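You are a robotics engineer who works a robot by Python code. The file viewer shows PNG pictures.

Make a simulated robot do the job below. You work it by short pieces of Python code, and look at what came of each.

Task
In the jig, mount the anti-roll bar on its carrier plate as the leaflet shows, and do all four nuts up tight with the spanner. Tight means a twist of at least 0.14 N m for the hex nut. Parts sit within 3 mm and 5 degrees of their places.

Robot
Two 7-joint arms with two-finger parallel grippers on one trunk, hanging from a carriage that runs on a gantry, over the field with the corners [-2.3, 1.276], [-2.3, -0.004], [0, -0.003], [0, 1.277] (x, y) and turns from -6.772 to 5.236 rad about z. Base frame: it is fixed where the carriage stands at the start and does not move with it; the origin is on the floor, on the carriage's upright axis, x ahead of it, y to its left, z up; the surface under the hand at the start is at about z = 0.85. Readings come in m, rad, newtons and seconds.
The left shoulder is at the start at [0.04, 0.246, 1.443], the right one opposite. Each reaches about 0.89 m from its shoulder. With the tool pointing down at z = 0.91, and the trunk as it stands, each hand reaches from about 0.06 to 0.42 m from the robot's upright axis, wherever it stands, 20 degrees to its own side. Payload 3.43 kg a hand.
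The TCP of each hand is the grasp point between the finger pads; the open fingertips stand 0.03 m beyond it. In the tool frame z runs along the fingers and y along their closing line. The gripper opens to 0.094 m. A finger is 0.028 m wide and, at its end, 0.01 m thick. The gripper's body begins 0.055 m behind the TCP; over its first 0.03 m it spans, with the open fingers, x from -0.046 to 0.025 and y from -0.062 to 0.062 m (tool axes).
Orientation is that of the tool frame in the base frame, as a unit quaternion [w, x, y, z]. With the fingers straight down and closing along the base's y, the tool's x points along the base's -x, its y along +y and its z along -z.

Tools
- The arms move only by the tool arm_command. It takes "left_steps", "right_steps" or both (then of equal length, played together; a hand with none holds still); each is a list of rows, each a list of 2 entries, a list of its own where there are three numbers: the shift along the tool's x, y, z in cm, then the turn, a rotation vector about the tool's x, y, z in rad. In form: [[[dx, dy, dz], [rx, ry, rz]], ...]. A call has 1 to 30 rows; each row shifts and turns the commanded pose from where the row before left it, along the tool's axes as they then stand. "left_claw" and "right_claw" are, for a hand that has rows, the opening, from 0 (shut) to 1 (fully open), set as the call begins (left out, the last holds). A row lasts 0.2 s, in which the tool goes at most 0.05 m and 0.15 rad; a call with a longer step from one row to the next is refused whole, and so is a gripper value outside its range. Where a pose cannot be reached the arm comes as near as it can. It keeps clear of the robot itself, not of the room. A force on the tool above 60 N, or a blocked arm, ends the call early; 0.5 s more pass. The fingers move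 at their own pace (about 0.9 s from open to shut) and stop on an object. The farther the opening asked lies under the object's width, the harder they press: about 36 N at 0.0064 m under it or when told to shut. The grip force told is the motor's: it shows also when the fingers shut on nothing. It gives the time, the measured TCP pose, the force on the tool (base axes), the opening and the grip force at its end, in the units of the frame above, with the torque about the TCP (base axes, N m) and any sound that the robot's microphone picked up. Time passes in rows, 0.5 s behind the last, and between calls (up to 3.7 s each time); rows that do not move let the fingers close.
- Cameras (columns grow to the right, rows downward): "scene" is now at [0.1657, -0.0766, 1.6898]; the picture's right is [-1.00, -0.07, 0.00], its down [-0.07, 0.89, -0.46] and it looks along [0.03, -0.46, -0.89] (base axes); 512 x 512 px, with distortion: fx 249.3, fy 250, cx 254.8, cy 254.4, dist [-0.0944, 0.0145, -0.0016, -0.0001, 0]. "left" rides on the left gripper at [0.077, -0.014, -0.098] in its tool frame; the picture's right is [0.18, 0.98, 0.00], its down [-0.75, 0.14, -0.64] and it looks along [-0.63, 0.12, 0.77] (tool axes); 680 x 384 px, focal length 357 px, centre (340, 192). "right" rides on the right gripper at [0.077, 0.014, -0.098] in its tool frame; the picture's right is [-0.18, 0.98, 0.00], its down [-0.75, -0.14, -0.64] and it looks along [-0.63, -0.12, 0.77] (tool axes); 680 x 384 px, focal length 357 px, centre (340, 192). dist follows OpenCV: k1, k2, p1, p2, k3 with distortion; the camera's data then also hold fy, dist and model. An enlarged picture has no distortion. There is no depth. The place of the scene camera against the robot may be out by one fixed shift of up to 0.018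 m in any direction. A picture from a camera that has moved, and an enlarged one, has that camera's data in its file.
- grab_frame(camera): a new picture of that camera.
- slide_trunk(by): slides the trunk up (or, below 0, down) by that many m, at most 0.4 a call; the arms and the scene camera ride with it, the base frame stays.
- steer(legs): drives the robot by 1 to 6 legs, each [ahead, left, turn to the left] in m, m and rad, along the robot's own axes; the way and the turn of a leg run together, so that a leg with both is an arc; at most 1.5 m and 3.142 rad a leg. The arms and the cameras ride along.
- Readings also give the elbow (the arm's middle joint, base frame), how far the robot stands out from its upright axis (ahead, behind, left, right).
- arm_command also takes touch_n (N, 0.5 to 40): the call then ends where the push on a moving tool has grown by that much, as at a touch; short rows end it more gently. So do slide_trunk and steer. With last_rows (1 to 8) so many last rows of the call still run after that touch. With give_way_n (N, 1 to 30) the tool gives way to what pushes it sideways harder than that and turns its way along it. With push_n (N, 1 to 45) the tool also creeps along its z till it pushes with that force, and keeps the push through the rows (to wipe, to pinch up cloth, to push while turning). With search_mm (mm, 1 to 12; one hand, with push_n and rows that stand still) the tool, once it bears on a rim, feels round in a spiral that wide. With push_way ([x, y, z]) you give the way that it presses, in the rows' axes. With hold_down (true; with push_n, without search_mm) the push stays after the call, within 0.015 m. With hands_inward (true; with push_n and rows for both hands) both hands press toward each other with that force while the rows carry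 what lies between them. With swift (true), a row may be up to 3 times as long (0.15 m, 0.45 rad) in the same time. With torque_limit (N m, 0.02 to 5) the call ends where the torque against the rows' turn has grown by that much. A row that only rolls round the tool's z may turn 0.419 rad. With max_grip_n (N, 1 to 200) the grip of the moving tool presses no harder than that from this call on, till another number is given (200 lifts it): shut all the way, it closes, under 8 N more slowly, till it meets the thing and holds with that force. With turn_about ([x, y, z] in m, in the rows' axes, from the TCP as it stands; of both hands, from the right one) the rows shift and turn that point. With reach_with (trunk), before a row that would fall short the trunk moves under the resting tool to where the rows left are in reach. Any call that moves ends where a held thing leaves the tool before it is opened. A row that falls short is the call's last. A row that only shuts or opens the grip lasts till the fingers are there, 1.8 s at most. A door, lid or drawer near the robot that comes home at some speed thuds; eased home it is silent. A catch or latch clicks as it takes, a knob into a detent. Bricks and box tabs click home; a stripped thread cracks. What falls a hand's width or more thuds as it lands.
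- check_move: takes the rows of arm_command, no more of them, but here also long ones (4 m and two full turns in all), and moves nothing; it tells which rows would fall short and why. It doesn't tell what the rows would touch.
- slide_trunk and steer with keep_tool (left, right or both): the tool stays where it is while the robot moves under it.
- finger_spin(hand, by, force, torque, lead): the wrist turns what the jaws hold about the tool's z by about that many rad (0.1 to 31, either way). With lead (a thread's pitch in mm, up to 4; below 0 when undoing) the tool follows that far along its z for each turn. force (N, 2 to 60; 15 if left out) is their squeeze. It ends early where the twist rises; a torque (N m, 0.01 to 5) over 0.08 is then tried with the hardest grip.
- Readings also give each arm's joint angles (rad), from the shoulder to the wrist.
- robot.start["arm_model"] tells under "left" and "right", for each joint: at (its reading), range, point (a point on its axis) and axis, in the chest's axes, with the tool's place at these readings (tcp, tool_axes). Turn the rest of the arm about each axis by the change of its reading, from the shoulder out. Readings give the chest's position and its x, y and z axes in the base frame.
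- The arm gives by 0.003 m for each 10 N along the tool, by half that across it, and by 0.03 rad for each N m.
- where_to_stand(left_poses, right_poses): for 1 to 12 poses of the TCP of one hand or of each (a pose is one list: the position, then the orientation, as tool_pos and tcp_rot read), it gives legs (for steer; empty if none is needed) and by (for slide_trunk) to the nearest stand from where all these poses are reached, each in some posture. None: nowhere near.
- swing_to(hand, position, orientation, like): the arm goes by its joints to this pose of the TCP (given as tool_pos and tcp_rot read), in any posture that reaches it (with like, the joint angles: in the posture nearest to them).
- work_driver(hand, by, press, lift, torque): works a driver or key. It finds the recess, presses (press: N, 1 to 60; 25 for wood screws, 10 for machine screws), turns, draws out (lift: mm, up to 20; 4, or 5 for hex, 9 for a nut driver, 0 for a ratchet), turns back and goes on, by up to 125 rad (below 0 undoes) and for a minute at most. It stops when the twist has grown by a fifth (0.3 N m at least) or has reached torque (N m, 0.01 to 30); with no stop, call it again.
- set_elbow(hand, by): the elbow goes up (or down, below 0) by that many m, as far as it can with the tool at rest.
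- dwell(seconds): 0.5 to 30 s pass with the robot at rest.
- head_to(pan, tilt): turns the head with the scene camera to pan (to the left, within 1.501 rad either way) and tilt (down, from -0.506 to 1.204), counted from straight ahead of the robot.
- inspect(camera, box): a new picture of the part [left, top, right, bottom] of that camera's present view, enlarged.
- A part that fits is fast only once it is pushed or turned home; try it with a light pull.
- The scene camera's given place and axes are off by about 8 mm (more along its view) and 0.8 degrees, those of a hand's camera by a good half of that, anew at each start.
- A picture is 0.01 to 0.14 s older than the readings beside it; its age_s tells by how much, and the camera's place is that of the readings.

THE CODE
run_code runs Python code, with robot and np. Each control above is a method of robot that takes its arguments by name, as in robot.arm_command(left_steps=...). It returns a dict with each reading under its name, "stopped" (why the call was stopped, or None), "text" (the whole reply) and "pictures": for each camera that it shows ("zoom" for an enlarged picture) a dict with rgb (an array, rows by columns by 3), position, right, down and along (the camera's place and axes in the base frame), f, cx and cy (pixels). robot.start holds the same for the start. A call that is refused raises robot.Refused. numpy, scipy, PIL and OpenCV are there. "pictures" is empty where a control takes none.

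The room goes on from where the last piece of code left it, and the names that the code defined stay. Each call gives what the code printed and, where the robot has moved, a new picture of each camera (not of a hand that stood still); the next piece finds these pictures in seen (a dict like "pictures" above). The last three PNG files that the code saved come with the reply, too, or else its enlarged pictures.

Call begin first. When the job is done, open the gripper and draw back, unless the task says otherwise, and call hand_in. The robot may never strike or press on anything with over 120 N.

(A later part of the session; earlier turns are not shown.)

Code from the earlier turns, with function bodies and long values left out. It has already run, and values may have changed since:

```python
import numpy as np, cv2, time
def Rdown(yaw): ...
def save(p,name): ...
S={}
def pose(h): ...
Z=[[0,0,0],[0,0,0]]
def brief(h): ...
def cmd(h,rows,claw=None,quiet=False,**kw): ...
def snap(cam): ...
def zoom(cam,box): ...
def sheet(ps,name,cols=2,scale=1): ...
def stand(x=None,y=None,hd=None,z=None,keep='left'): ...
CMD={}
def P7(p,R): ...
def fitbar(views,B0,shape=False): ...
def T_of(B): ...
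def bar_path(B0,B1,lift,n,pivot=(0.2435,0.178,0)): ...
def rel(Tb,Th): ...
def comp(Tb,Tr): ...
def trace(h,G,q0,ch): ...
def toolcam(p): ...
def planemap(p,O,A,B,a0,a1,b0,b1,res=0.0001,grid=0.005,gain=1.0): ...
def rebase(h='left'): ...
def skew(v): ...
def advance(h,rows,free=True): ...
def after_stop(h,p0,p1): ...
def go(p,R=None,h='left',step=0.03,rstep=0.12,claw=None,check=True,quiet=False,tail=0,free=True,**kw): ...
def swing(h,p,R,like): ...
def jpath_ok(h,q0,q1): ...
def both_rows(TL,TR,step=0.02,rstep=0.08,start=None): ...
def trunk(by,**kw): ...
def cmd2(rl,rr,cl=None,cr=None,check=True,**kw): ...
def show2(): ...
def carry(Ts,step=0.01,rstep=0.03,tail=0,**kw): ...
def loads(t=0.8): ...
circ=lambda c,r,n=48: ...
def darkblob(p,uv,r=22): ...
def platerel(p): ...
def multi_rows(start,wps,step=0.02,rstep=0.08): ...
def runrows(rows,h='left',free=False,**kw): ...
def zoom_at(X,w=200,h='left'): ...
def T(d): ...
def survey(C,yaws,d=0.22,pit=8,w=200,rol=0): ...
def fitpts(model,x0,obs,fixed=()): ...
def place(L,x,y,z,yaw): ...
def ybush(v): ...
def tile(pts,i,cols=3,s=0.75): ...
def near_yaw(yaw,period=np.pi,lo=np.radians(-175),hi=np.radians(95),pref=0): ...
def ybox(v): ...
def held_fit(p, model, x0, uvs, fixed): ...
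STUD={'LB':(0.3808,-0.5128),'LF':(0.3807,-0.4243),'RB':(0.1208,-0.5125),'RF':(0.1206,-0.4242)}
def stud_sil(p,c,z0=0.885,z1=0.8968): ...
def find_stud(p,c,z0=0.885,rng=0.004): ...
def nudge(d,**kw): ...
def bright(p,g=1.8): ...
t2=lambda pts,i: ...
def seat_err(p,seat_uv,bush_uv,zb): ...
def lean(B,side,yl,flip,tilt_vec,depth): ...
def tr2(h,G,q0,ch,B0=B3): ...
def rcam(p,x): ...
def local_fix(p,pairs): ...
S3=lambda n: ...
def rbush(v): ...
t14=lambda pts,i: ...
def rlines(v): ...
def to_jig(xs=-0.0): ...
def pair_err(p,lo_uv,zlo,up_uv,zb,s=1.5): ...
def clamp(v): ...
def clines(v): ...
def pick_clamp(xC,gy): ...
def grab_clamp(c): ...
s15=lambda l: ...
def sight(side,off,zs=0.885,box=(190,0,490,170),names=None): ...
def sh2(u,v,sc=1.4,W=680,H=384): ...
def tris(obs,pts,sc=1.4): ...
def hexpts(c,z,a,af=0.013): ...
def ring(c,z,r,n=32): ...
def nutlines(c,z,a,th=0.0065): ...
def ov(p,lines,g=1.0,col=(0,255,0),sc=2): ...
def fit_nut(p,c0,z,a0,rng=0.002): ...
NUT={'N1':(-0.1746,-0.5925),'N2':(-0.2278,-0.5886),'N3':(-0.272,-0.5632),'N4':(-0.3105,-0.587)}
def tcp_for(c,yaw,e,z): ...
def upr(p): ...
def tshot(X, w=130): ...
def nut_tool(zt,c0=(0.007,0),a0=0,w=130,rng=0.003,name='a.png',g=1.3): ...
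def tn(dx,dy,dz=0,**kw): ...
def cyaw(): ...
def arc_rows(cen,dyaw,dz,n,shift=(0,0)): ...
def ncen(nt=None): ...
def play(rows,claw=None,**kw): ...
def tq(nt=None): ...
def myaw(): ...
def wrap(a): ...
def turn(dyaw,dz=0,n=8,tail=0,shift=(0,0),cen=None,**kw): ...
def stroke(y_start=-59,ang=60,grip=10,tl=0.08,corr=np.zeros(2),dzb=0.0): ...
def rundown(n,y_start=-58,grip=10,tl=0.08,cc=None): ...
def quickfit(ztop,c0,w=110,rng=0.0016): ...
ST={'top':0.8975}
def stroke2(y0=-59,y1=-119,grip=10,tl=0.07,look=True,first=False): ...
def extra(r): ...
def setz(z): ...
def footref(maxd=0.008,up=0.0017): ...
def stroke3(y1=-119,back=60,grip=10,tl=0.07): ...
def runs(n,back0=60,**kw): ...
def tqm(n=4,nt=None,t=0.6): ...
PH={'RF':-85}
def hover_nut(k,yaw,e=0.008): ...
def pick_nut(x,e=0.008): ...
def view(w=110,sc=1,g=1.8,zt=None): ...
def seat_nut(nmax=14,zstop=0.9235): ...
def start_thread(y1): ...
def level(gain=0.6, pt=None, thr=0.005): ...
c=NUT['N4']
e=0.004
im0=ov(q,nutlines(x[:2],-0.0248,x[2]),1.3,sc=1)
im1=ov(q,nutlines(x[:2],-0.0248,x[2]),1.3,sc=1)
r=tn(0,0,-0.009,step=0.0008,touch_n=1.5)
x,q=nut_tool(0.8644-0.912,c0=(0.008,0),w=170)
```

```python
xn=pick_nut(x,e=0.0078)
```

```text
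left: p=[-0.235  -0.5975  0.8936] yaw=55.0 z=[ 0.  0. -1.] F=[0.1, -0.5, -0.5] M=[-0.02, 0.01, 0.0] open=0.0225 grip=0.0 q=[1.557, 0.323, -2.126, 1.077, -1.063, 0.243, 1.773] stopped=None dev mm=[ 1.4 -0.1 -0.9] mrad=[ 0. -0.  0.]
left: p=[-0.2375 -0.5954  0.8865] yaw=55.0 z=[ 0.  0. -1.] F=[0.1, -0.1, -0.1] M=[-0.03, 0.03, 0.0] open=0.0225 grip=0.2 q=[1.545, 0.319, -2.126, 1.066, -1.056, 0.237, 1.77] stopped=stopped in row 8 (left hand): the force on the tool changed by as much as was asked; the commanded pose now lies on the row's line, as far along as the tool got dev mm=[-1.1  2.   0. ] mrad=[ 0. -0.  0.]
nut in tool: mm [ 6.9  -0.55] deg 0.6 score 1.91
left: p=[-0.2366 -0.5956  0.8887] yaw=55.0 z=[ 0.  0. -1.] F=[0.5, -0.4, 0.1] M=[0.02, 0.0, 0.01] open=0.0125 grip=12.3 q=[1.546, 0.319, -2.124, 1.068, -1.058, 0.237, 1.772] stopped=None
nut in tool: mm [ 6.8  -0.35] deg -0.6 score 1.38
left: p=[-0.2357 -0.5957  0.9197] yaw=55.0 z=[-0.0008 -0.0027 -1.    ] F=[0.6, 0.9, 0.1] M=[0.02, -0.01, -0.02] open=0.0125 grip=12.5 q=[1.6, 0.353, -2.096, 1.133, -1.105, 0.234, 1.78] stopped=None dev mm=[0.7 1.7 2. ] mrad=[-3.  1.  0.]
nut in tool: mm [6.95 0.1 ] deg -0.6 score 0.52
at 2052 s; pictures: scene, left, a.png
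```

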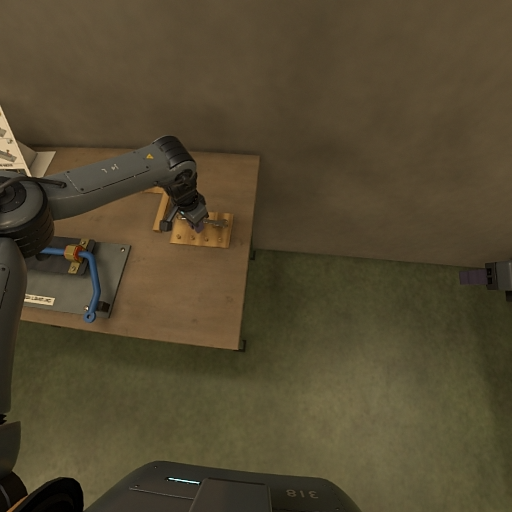

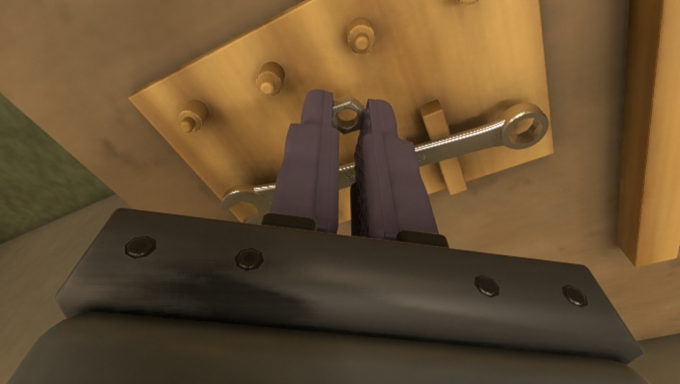

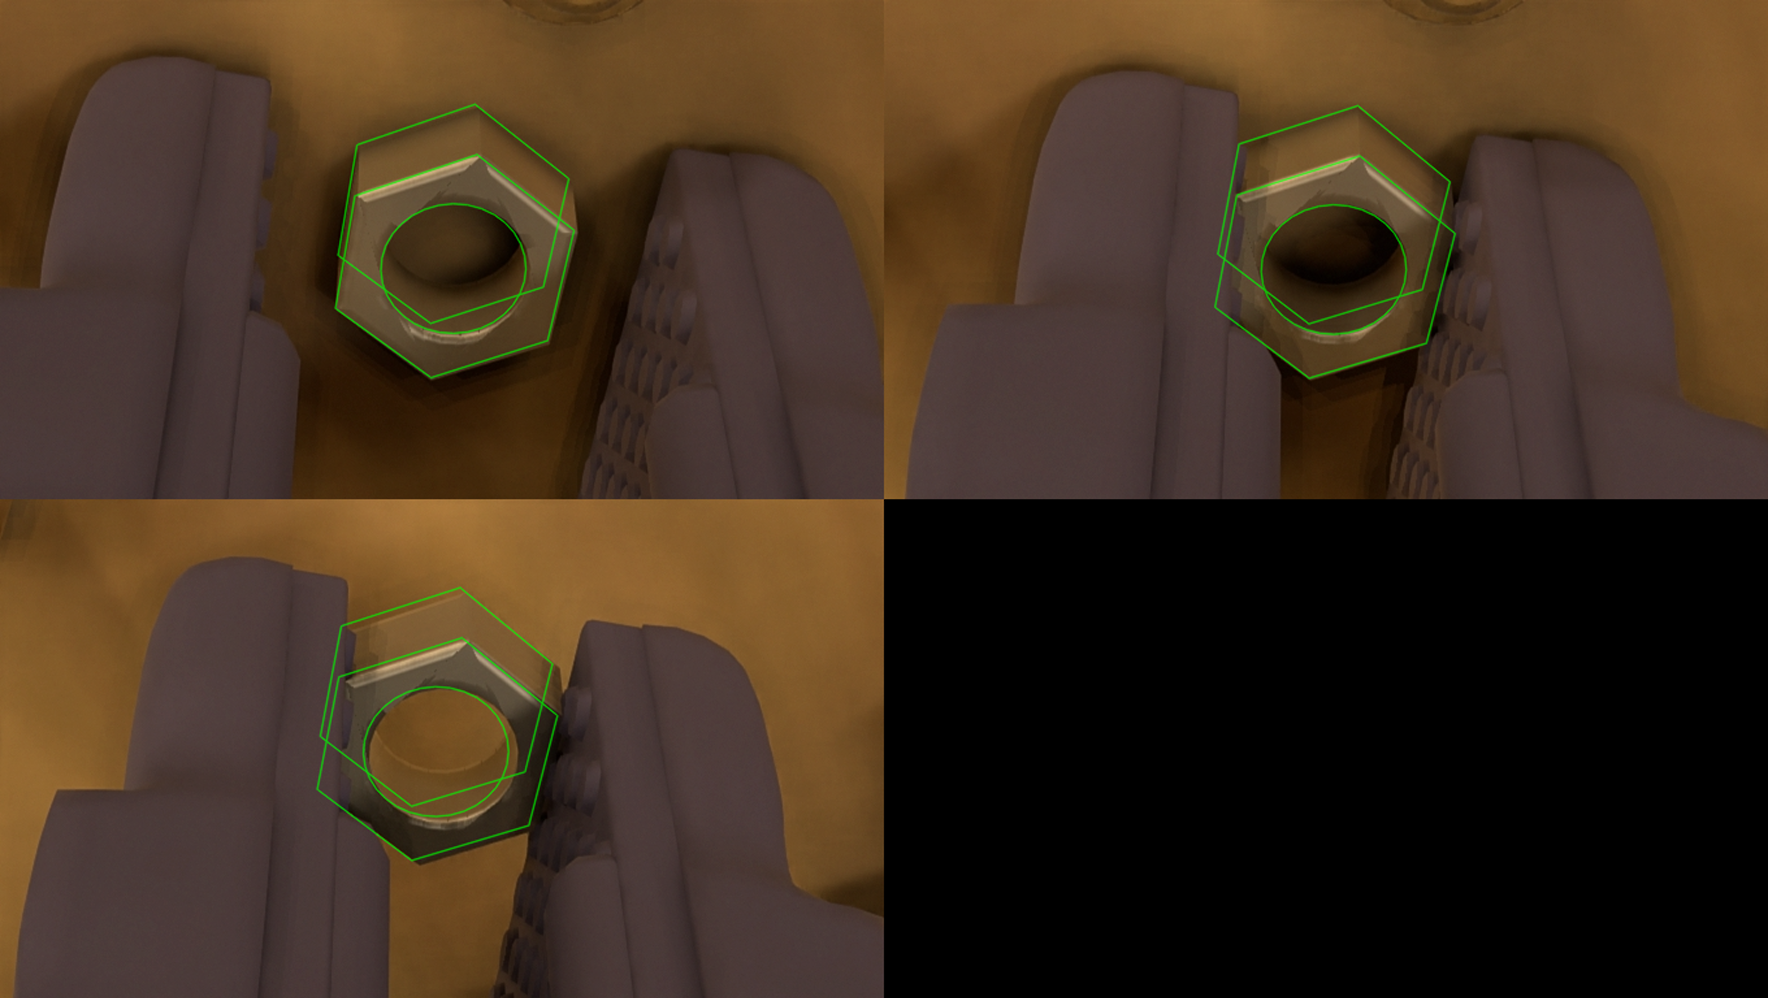

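```python
NT=np.array([0.0068,-0.0003])
tn(0,0,0.11,step=0.03,quiet=True)
go([-0.24,-0.54,1.03],Rdown(np.radians(80)),step=0.03,rstep=0.14,quiet=True)
to_jig(0.0)
c=STUD['LB']
go(tcp_for(c,90,NT[0],1.02),Rdown(np.radians(90)),step=0.03,quiet=True)
go(tcp_for(c,90,NT[0],0.952),step=0.015,tail=1)
rows=[[[0,0,3.2],[0,0,0]]]+[[[0,0,0],[0,0,-0.6]],[[0,0,0],[0,0,1.2]]]
print(robot.check_move(left_steps=rows)['text'],S["left joints allow a turn about the tool's z of"])
p=tshot([0.0086,0,-0.038],150); a_=ov(p,[ring(c,0.898,0.0031),ring(c,0.888,0.004)],1.5,sc=1)
tn(0,0,0.9335-CMD['left'][0][2],step=0.004,tail=1,touch_n=3)
save(a_,'a.png'); save(view(sc=2),'b.png')
```

```text
stand [-0.0001, 0.0002, -1.572] [-0.0009, -0.0001, 1.3083]
left: p=[ 0.3805 -0.521   0.9529] yaw=89.8 z=[ 0.0028 -0.     -1.    ] F=[0.5, -0.5, -0.1] M=[0.0, 0.0, -0.03] open=0.0125 grip=12.2 q=[1.717, 0.869, -2.1, 1.492, -1.164, 0.124, 2.192] stopped=None dev mm=[-0.3 -0.8  0.5] mrad=[ 0. -1. -3.]
every row is in reach [5.236, -0.873]
left: p=[ 0.3799 -0.5198  0.9334] yaw=90.0 z=[ 0.0014  0.0014 -1.    ] F=[-0.7, 0.2, 0.2] M=[0.01, 0.01, 0.03] open=0.0125 grip=12.6 q=[1.716, 0.852, -2.149, 1.484, -1.114, 0.133, 2.206] stopped=None dev mm=[-0.9  0.4 -0.1] mrad=[2. 0. 0.]
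at 2063 s; pictures: scene, right, left, a.png, b.png
```

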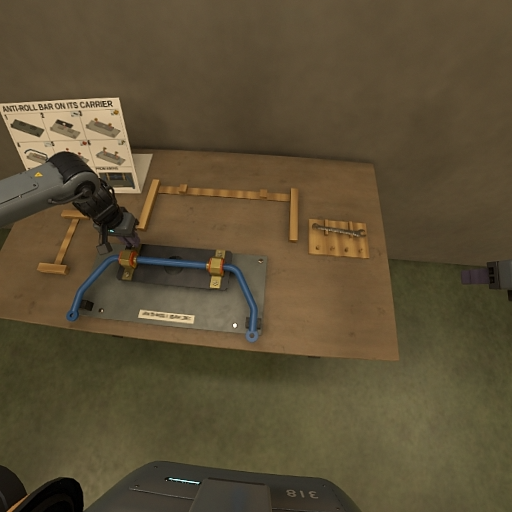

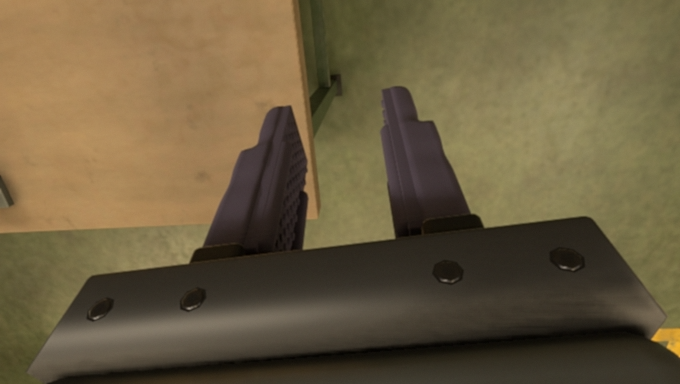

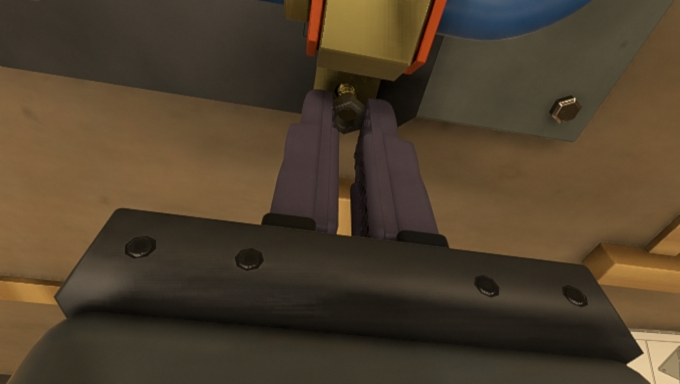

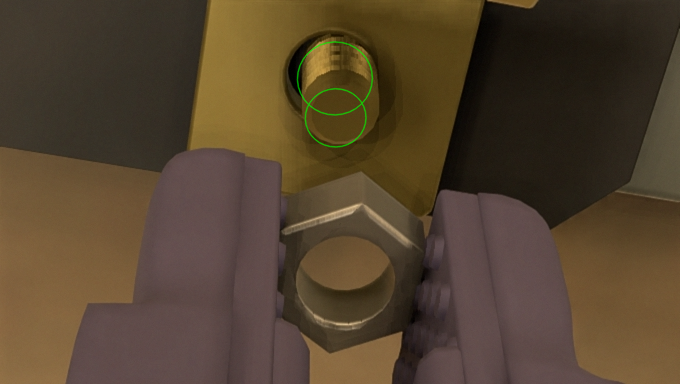

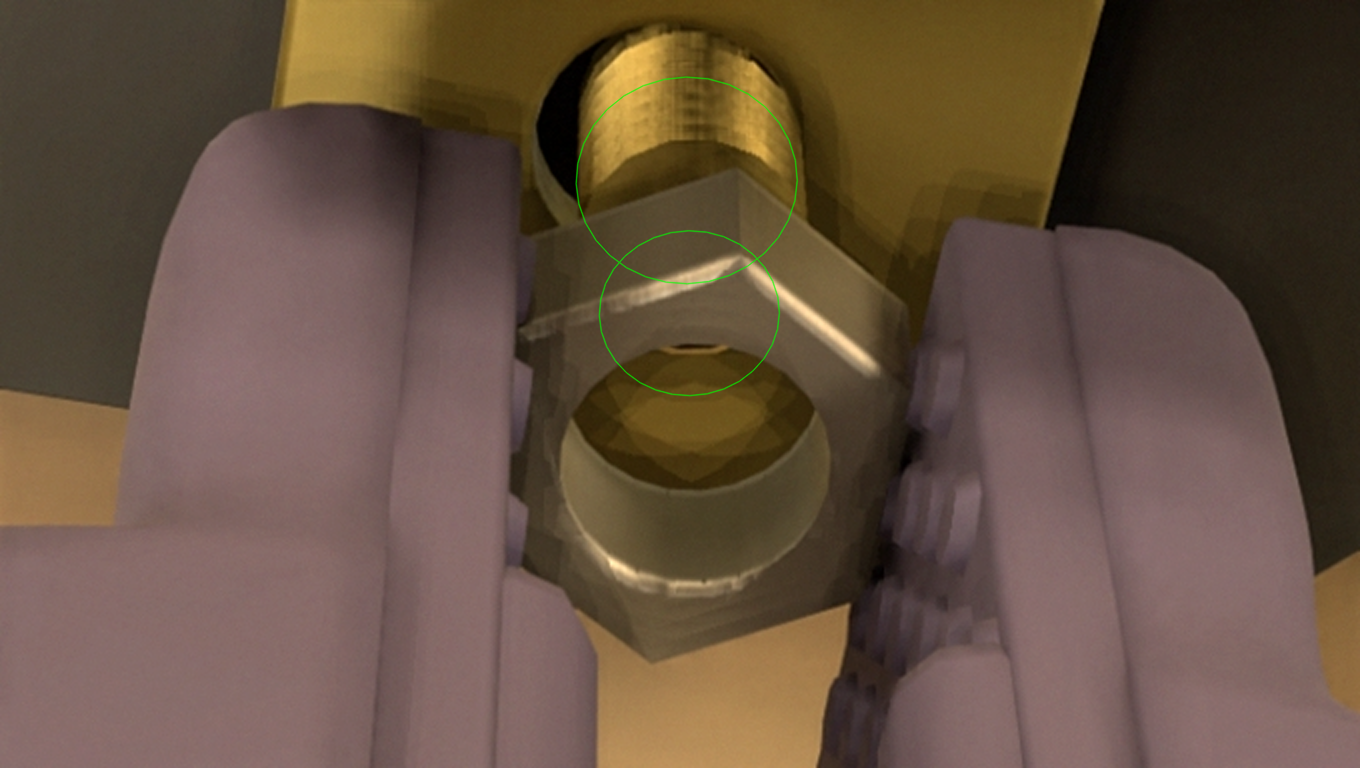

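```python
tn(0.0014,0.0002,0,tail=1); a_=view()
tn(0,0,-0.002,step=0.0007,tail=1,touch_n=3)
sheet([a_,view()],'a.png',2,1.3)
```

```text
left: p=[ 0.3806 -0.5185  0.9344] yaw=90.0 z=[ 0.0014  0.0014 -1.    ] F=[-0.3, 0.2, -1.2] M=[-0.02, 0.01, 0.0] open=0.0125 grip=12.7 q=[1.717, 0.857, -2.147, 1.494, -1.115, 0.127, 2.208] stopped=None dev mm=[0.  0.3 0.9] mrad=[2. 0. 0.]
left: p=[ 0.3807 -0.518   0.9307] yaw=90.0 z=[ 0.0028  0.     -1.    ] F=[0.5, -0.6, -0.1] M=[0.01, -0.04, 0.0] open=0.0125 grip=12.3 q=[1.71, 0.855, -2.147, 1.489, -1.11, 0.126, 2.208] stopped=None dev mm=[ 0.1  0.8 -0.8] mrad=[ 0. -1.  0.]
at 2065 s; pictures: scene, a.png
```

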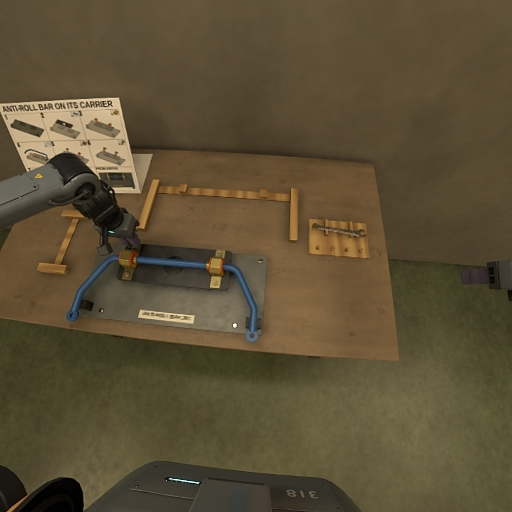

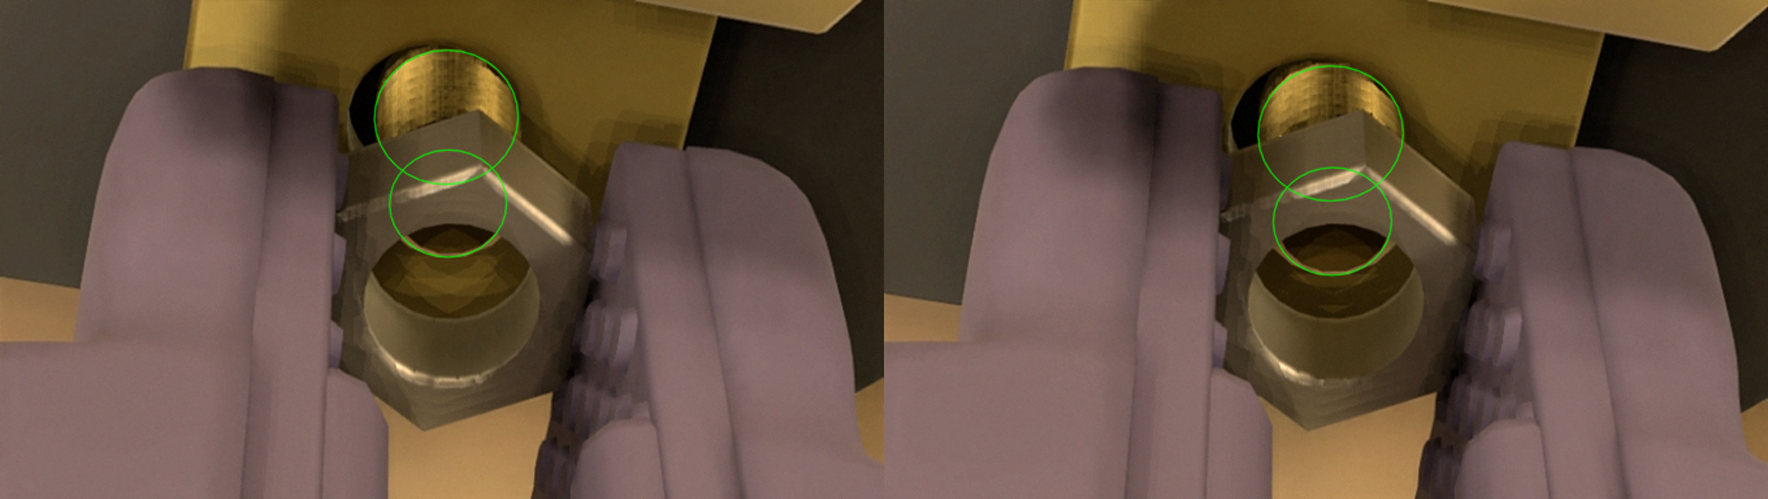

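```python
seat_nut()
```

```text
[ 0.3806 -0.5188  0.9308] [ 0.3807 -0.5181  0.9306] [ 0.2 -0.8  0.9] [-0.02 -0.01  0.  ]
[ 0.3806 -0.5188  0.9301] [ 0.3807 -0.5181  0.9305] [0.1 0.3 0.3] [0.03 0.01 0.  ]
[ 0.3806 -0.5188  0.9294] [ 0.379  -0.5189  0.9296] [ 0.2  0.  -0.3] [0.01 0.   0.02]
[ 0.3806 -0.5188  0.9287] [ 0.3794 -0.5187  0.9298] [-0.2 -0.1 -0.2] [-0.02  0.    0.01]
[ 0.3806 -0.5188  0.928 ] [ 0.3823 -0.5192  0.9286] [0.  0.8 0.2] [-0.02  0.01 -0.02]
[ 0.3806 -0.5188  0.9273] [ 0.3802 -0.5194  0.9267] [-0.6  1.9  0.6] [ 0.05  0.02 -0.01]
[ 0.3805 -0.5187  0.9266] [ 0.3793 -0.52    0.9265] [-0.4  0.5 -0.1] [-0.01  0.02 -0.02]
[ 0.3805 -0.5187  0.9259] [ 0.381  -0.5185  0.9256] [-0.6  0.1  0. ] [ 0.04 -0.01  0.02]
[ 0.3805 -0.5187  0.9252] [ 0.3805 -0.5186  0.9256] [0.4 1.  3.2] [ 0.05 -0.02  0.03]
at 2080 s; pictures: scene, left, a.png
```

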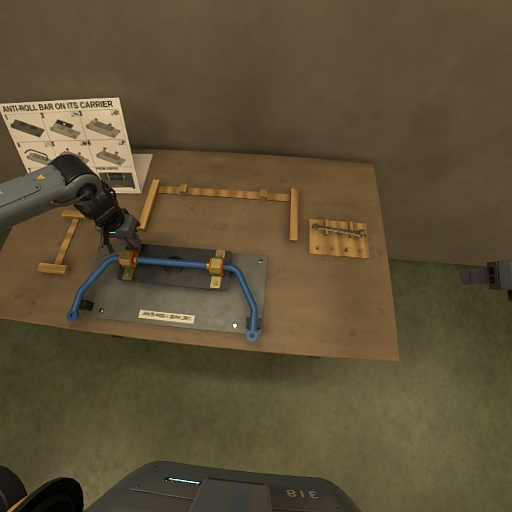

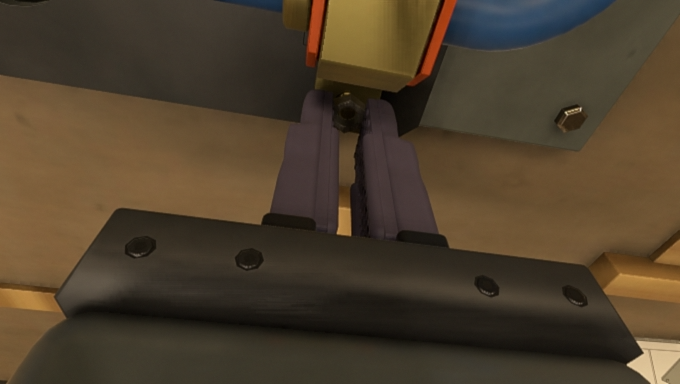

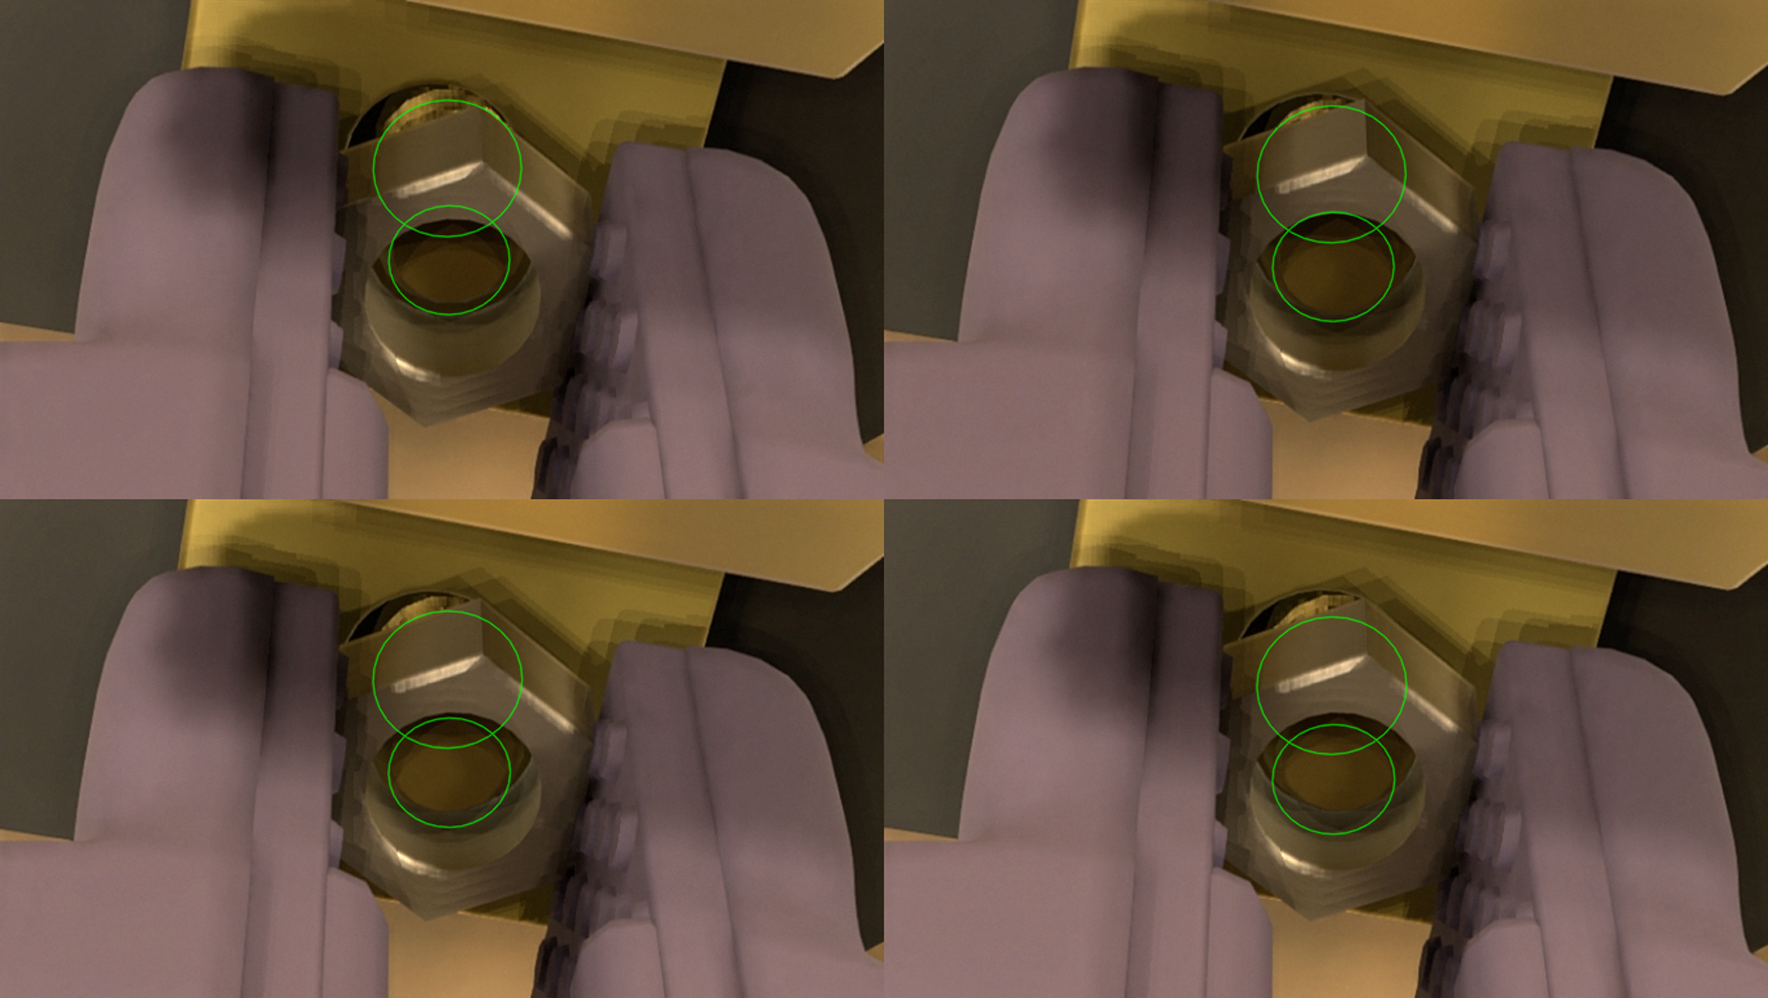

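```python
NT=np.array([0.0074,-0.0003])
Fm=start_thread(61)
if Fm<-1.8:
    NT=np.array([0.008,0.0])
    print(runs(9,y1=61))
    q,x,zt=ST['q']; save(ov(q,nutlines(x[:2],zt,x[2]),1.8,sc=1),'b.png')
```

```text
None [1.99, 0.59, 0.22] -0.002 60.925781203614655
[ 0.1 -1.1 -3.6] [ 0.3762 -0.5176  0.9259]
t=2099 fit=[7.8 0.5] 1.1 s=2.0 zc=0.9189 z=0.9202 op=12.7->12.7 F0=[0.8 0.4 0.4] F=[1.5 0.3 0.4] tq=0.030 yaw=61.2 lean=0.003 n=89 
t=2111 fit=[9.2 0.1] 1.7 s=2.1 zc=0.9195 z=0.9199 op=12.6->12.6 F0=[2.8 1.4 0.2] F=[ 2.1  0.4 -0.2] tq=-0.017 yaw=61.3 lean=0.006 n=149 
t=2124 fit=[ 8.6 -1.8] 0.6 s=2.0 zc=0.9190 z=0.9195 op=12.8->12.8 F0=[ 0.  -0.2 -0.3] F=[ 1.  -2.3  0.4] tq=0.009 yaw=61.1 lean=0.008 n=209 
t=2136 fit=[ 9.4 -0.8] 1.7 s=2.1 zc=0.9196 z=0.9201 op=12.8->12.8 F0=[-0.4  0.2 -0.4] F=[1.4 0.9 0.1] tq=-0.000 yaw=61.2 lean=0.004 n=270 
t=2149 fit=[8.2 0.1] 1.1 s=2.1 zc=0.9206 z=0.9216 op=12.3->12.3 F0=[-0.8 -0.3  0.9] F=[-0.3  2.1  1.3] tq=-0.034 yaw=61.2 lean=0.004 n=330 
t=2162 fit=[ 8.6 -0.3] 1.7 s=2.1 zc=0.9188 z=0.9205 op=12.6->12.6 F0=[ 0.4 -0.9  0.5] F=[0.1 2.5 1.3] tq=-0.026 yaw=61.2 lean=0.006 n=390 
t=2176 fit=[ 9.8 -0.9] 1.1 s=2.2 zc=0.9190 z=0.9204 op=12.8->12.8 F0=[-0.1  0.2  0.1] F=[ 0.2  0.6 -0.2] tq=-0.017 yaw=60.9 lean=0.000 n=451 
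t=2188 fit=[ 9.9 -0.3] 1.1 s=2.3 zc=0.9190 z=0.9192 op=12.8->12.8 F0=[-0.9  0.2 -0.7] F=[1.3 0.8 0.1] tq=-0.030 yaw=61.2 lean=0.004 n=511 
t=2200 fit=[ 9.1 -0.3] 1.7 s=2.2 zc=0.9198 z=0.9213 op=12.8->12.8 F0=[-0.3  0.6 -1.1] F=[ 2.2  0.1 -0. ] tq=-0.015 yaw=60.9 lean=0.004 n=572 
None
at 2200 s; pictures: scene, left, b.png
```

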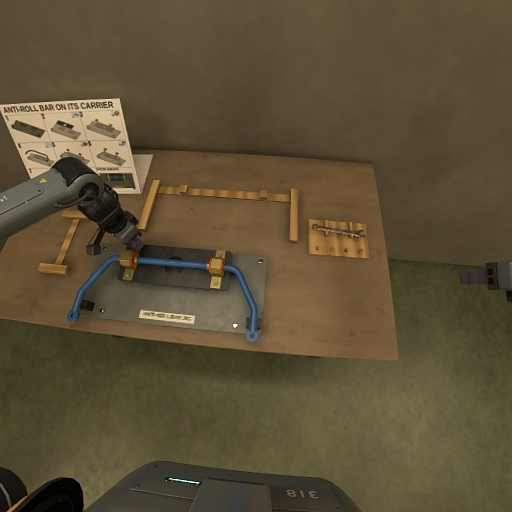

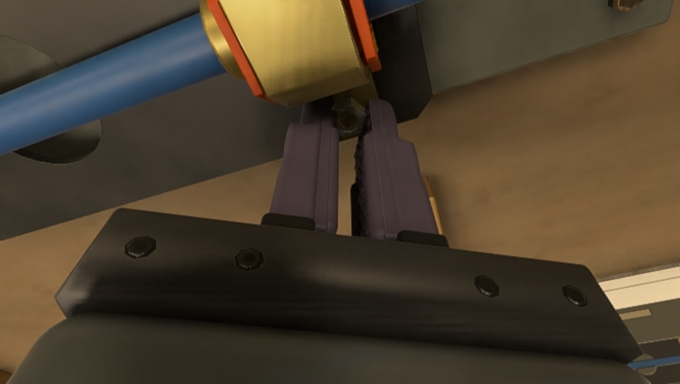

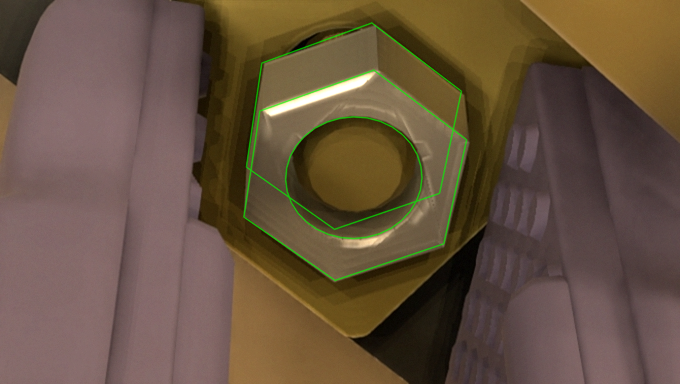

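```python
print(runs(11,y1=61)); print(brief('left'))
q,x,zt=ST['q']; save(ov(q,nutlines(x[:2],zt,x[2]),1.8,sc=1),'b.png')
```

```text
t=2213 fit=[ 7.6 -1.1] -0.6 s=2.1 zc=0.9189 z=0.9199 op=12.5->12.5 F0=[ 0.1  0.1 -0.1] F=[-1.1  0.8  0.1] tq=-0.035 yaw=61.1 lean=0.003 n=630 
t=2225 fit=[9.  0.1] 1.1 s=2.3 zc=0.9192 z=0.9212 op=12.8->12.8 F0=[-1.6 -1.3  0.7] F=[-0.8 -1.9 -0.1] tq=-0.025 yaw=61.2 lean=0.003 n=691 
t=2238 fit=[ 9.9 -0.7] 0.6 s=2.3 zc=0.9191 z=0.9212 op=12.5->12.5 F0=[-0.9 -1.9  0.7] F=[-2.9  0.5  3.2] tq=0.027 yaw=60.9 lean=0.006 n=750 
t=2251 fit=[9.6 0.6] 0.6 s=2.3 zc=0.9189 z=0.9216 op=12.7->12.7 F0=[-0.2  0.5  0.3] F=[0.9 2.2 0.6] tq=-0.016 yaw=60.7 lean=0.006 n=811 
t=2264 fit=[9.  0.2] 1.1 s=2.3 zc=0.9196 z=0.9194 op=12.5->12.5 F0=[-0.3  0.   0.5] F=[0.7 2.5 0.6] tq=0.016 yaw=60.9 lean=0.002 n=871 
t=2277 fit=[ 9.6 -0.2] 1.1 s=2.3 zc=0.9190 z=0.9202 op=12.6->12.6 F0=[ 0.9 -0.3  0.1] F=[ 1.3  0.4 -0.4] tq=0.020 yaw=60.9 lean=0.006 n=931 
t=2290 fit=[ 8.8 -1.1] 0.0 s=2.2 zc=0.9189 z=0.9207 op=12.9->12.9 F0=[-1.5 -0.4 -0.2] F=[0.2 0.5 0.5] tq=0.013 yaw=61.0 lean=0.004 n=990 
t=2302 fit=[ 9.6 -0.3] 1.1 s=2.4 zc=0.9188 z=0.9207 op=12.7->12.7 F0=[ 0.5 -0.9  0.1] F=[ 1.1  0.2 -0.2] tq=-0.004 yaw=60.9 lean=0.003 n=1051 
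t=2315 fit=[ 8.7 -0.7] 0.6 s=2.3 zc=0.9181 z=0.9222 op=12.7->12.5 F0=[ 0.  -0.4  0.5] F=[0.9 1.4 2.8] tq=0.032 yaw=60.9 lean=0.004 n=1110 
t=2328 fit=[8.5 0.6] 1.1 s=2.3 zc=0.9192 z=0.9208 op=12.6->12.8 F0=[-1.5 -0.7  0.6] F=[ 0.3 -0.3 -0.4] tq=0.008 yaw=60.9 lean=0.004 n=1171 
t=2340 fit=[ 9.4 -0.8] 1.7 s=2.3 zc=0.9192 z=0.9194 op=13.0->13.0 F0=[-1.  -0.2  0.5] F=[-0.2 -1.8  0.4] tq=0.007 yaw=60.9 lean=0.006 n=1231 
None
left: p=[ 0.3775 -0.5177  0.9194] yaw=60.9 z=[-0.0052 -0.003  -1.    ] F=[-0.6, -2.8, -0.7] M=[-0.02, 0.03, 0.0] open=0.013 grip=6.8 q=[1.314, 0.89, -1.616, 1.374, -1.293, -0.105, 1.534] stopped=None
at 2340 s; pictures: scene, b.png
```

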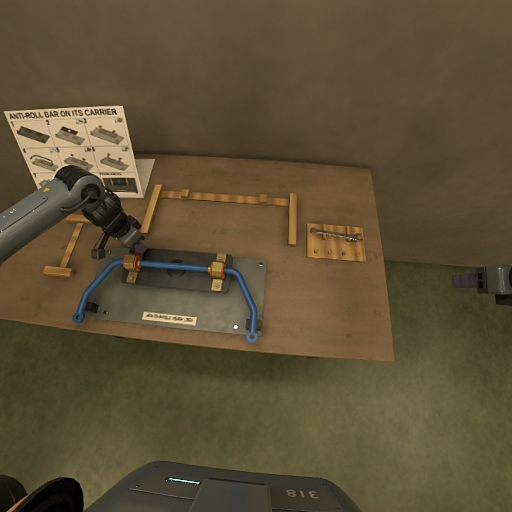

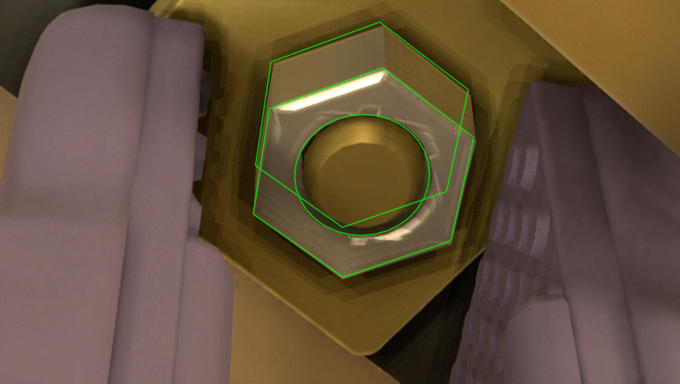

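```python
print(S['chest position'],S['left_elbow'])
print(runs(12,y1=61)); print(brief('left')); print(S['chest position'],S['left_elbow'])
q,x,zt=ST['q']; save(ov(q,nutlines(x[:2],zt,x[2]),1.8,sc=1),'b.png')
```

```text
[-0.0007, 0.0005, 1.3289] [0.4925, -0.2688, 1.268]
t=2353 fit=[8.7 0.2] 1.7 s=2.2 zc=0.9193 z=0.9202 op=12.7->12.7 F0=[-0.6  0.1 -0.2] F=[-0.2 -0.1  0.1] tq=-0.005 yaw=60.9 lean=0.004 n=1292 
t=2365 fit=[ 8.6 -0.3] 1.7 s=2.1 zc=0.9182 z=0.9205 op=12.6->12.6 F0=[ 0.   0.4 -0.3] F=[ 0.9  1.1 -0.1] tq=0.029 yaw=61.4 lean=0.003 n=1353 
t=2377 fit=[ 9.3 -0.6] 0.6 s=2.0 zc=0.9185 z=0.9200 op=12.6->12.6 F0=[-0.7 -0.7  0. ] F=[-0.3  0.1  0.2] tq=0.004 yaw=61.1 lean=0.003 n=1413 
t=2390 fit=[ 9.2 -0.2] 1.1 s=2.0 zc=0.9198 z=0.9203 op=12.7->12.7 F0=[0.  0.4 0.2] F=[1.4 1.8 0. ] tq=-0.036 yaw=60.8 lean=0.004 n=1473 
t=2402 fit=[9.  0.8] 1.7 s=1.9 zc=0.9190 z=0.9209 op=12.6->12.7 F0=[0.8 4.  2.1] F=[2.7 1.6 0.3] tq=-0.024 yaw=60.7 lean=0.008 n=1534 
t=2415 fit=[ 8.6 -1.7] 0.6 s=1.8 zc=0.9188 z=0.9203 op=12.4->12.4 F0=[ 1.5  0.7 -0.5] F=[0.2 2.1 1.1] tq=-0.016 yaw=60.9 lean=0.002 n=1594 
t=2428 fit=[ 9.4 -0.5] 1.1 s=1.8 zc=0.9196 z=0.9210 op=12.9->12.9 F0=[-1.8 -0.5 -0.1] F=[1.4 0.4 0.2] tq=-0.035 yaw=61.3 lean=0.000 n=1654 
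t=2440 fit=[ 9.5 -0.3] 1.1 s=1.8 zc=0.9186 z=0.9201 op=13.2->13.2 F0=[-0.7 -0.9  0. ] F=[1.4 0.3 0.1] tq=-0.020 yaw=60.9 lean=0.006 n=1714 
t=2454 fit=[9.5 0.1] 1.1 s=1.9 zc=0.9195 z=0.9219 op=12.6->12.6 F0=[ 0.  -0.8  0.7] F=[2.  0.2 0.1] tq=0.053 yaw=61.1 lean=0.004 n=1774 
   note: stopped in row 11 (left hand): the torque grew by the amount asked; the commanded pose is now the measured one
t=2466 fit=[ 8.6 -0.2] 1.1 s=1.8 zc=0.9192 z=0.9201 op=12.7->12.8 F0=[ 0.4 -0.9 -0.4] F=[1.1 0.2 0.3] tq=0.048 yaw=78.0 lean=0.007 n=1818 stopped in row 11 (left hand): the torque grew by the amount asked; the commanded pose is now the measured one
stopped in row 11 (left hand): the torque grew by the amount asked; the commanded pose is now the measured one
left: p=[ 0.379  -0.5197  0.9201] yaw=78.0 z=[ 0.0021  0.0069 -1.    ] F=[1.1, 0.2, 0.3] M=[0.0, -0.05, 0.04] open=0.0128 grip=8.4 q=[1.312, 0.885, -1.593, 1.363, -1.325, -0.112, 1.826] stopped=stopped in row 11 (left hand): the torque grew by the amount asked; the commanded pose is now the measured one
[-0.0008, 0.0004, 1.3235] [0.4877, -0.2715, 1.2624]
at 2466 s; pictures: scene, left, b.png
```

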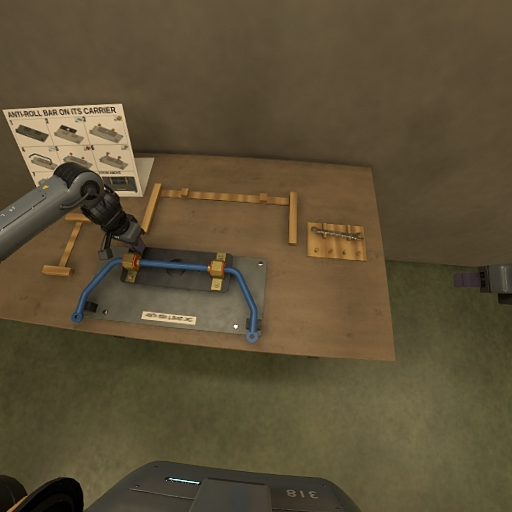

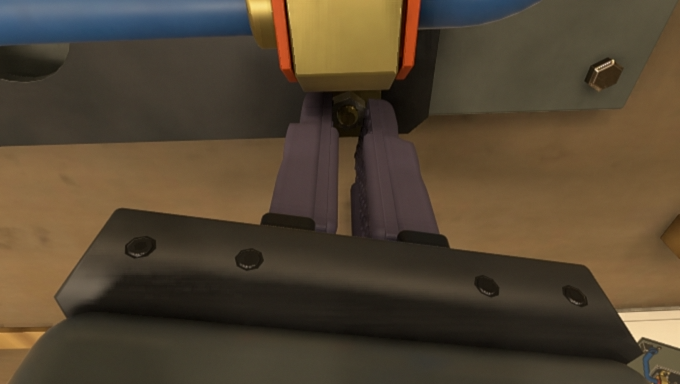

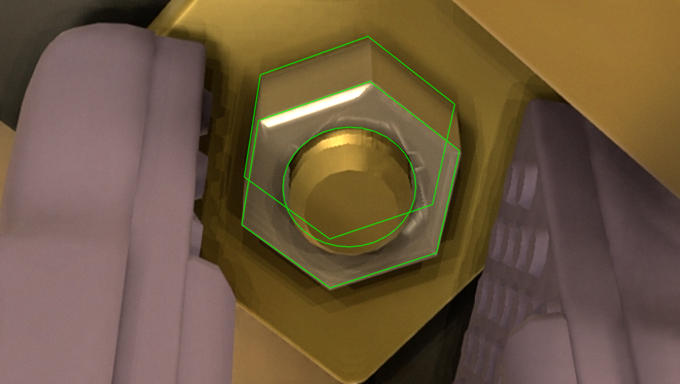

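```python
play([Z],claw=0.22); 
tn(0,0,0.006,step=0.002,quiet=True); rebase('left'); tn(0,0,0.05,step=0.015,quiet=True)
PH['LB']=78
go([0.15,-0.42,1.05],Rdown(np.radians(0)),step=0.03,rstep=0.14,quiet=True)
go([0.10,-0.33,1.02],Rdown(np.radians(0)),step=0.03,rstep=0.14)
s=snap('scene'); z1=zoom('scene',[0,95,160,205]); z2=zoom('scene',[25,155,145,205])
save(z1['rgb'],'a.png'); save(cv2.resize(z2['rgb'],None,fx=2,fy=2,interpolation=cv2.INTER_CUBIC),'b.png')
```

```text
left: p=[ 0.0989 -0.328   1.0209] yaw=-0.1 z=[ 0.004 -0.002 -1.   ] F=[0.4, -0.1, -0.1] M=[0.02, 0.0, -0.02] open=0.021 grip=0.1 q=[1.838, 0.445, -1.953, 2.267, -1.22, 0.019, 1.777] stopped=None dev mm=[-0.8  1.2  0.7] mrad=[-2. -3. -1.]
at 2472 s; pictures: scene, left, a.png, b.png
```

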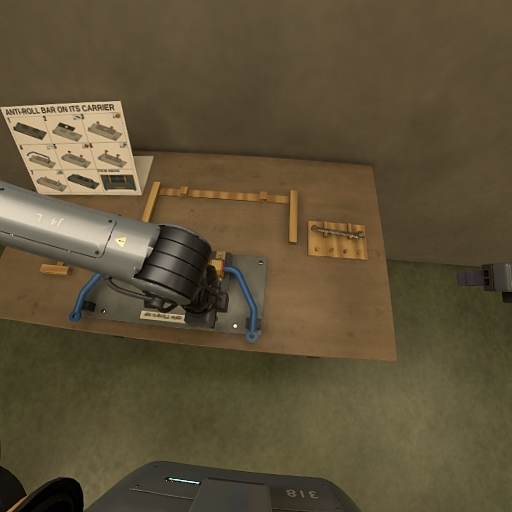

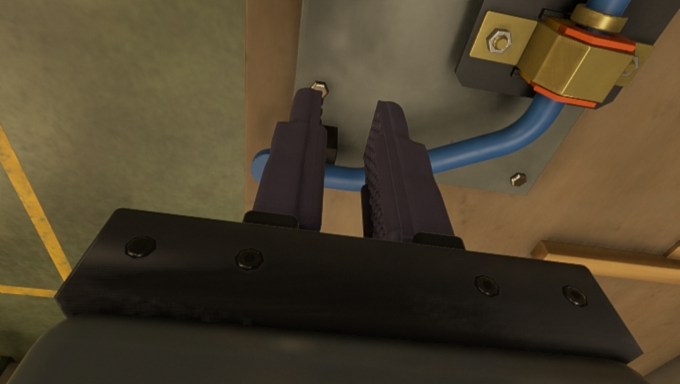

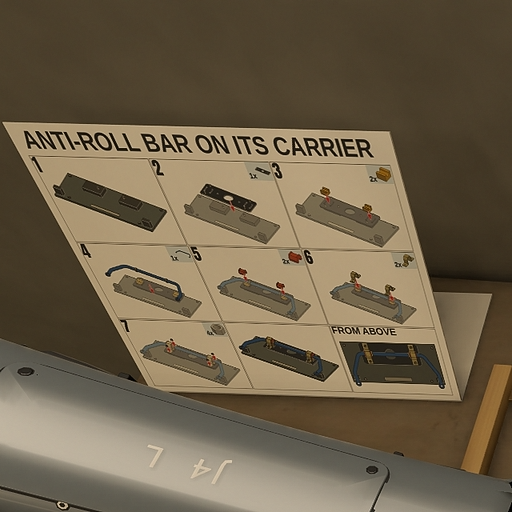

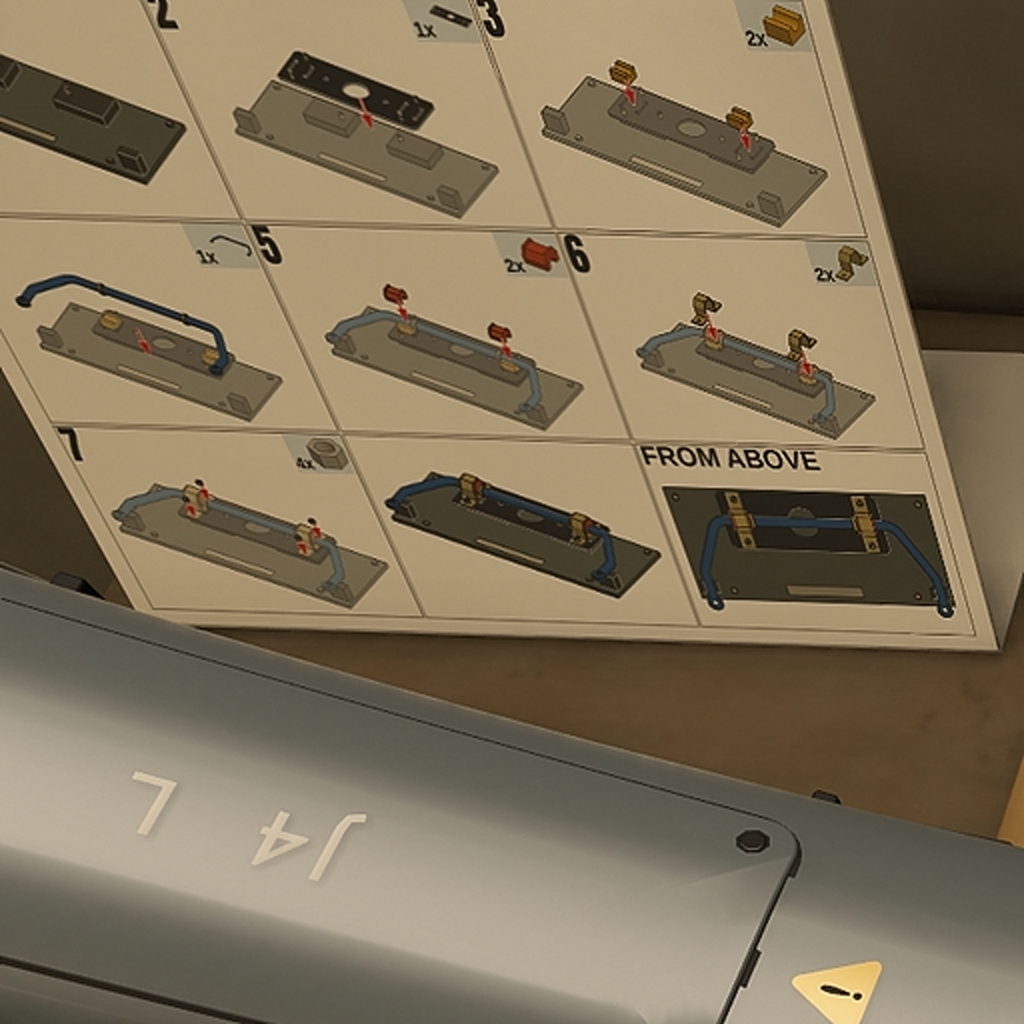

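```python
go([0.15,-0.45,1.05],Rdown(np.radians(0)),step=0.03,quiet=True)
stand(x=-0.42,y=0,hd=-90,z=1.31,keep=None); rebase('left'); rebase('right')
cmd('left',[Z],claw=0.6,quiet=True)
Cr=np.array([-0.164,-0.643,0.875])
obsS=survey(Cr,[0,-90,80],d=0.19,pit=20,w=150)
obsS+=survey(Cr,[80],d=0.19,pit=-15,w=150)
sheet([np.clip(p['rgb']*1.3,0,255).astype(np.uint8) for p in obsS],'a.png',2,1.4)
```

```text
stand [-0.42, -0.0069, -1.563] [-0.4209, 0.0, 1.312]
   note: stops so far: 2, the hardest at 84 N | stopped in row 20 (left hand): the arm was blocked (arm near the robot's body); the commanded pose is now the measured one
   note: stops so far: 3, the hardest at 84 N | stopped in row 2 (left hand): the arm was blocked (arm near the robot's body); the commanded pose is now the measured one
at 2490 s; pictures: scene, right, left, a.png
```

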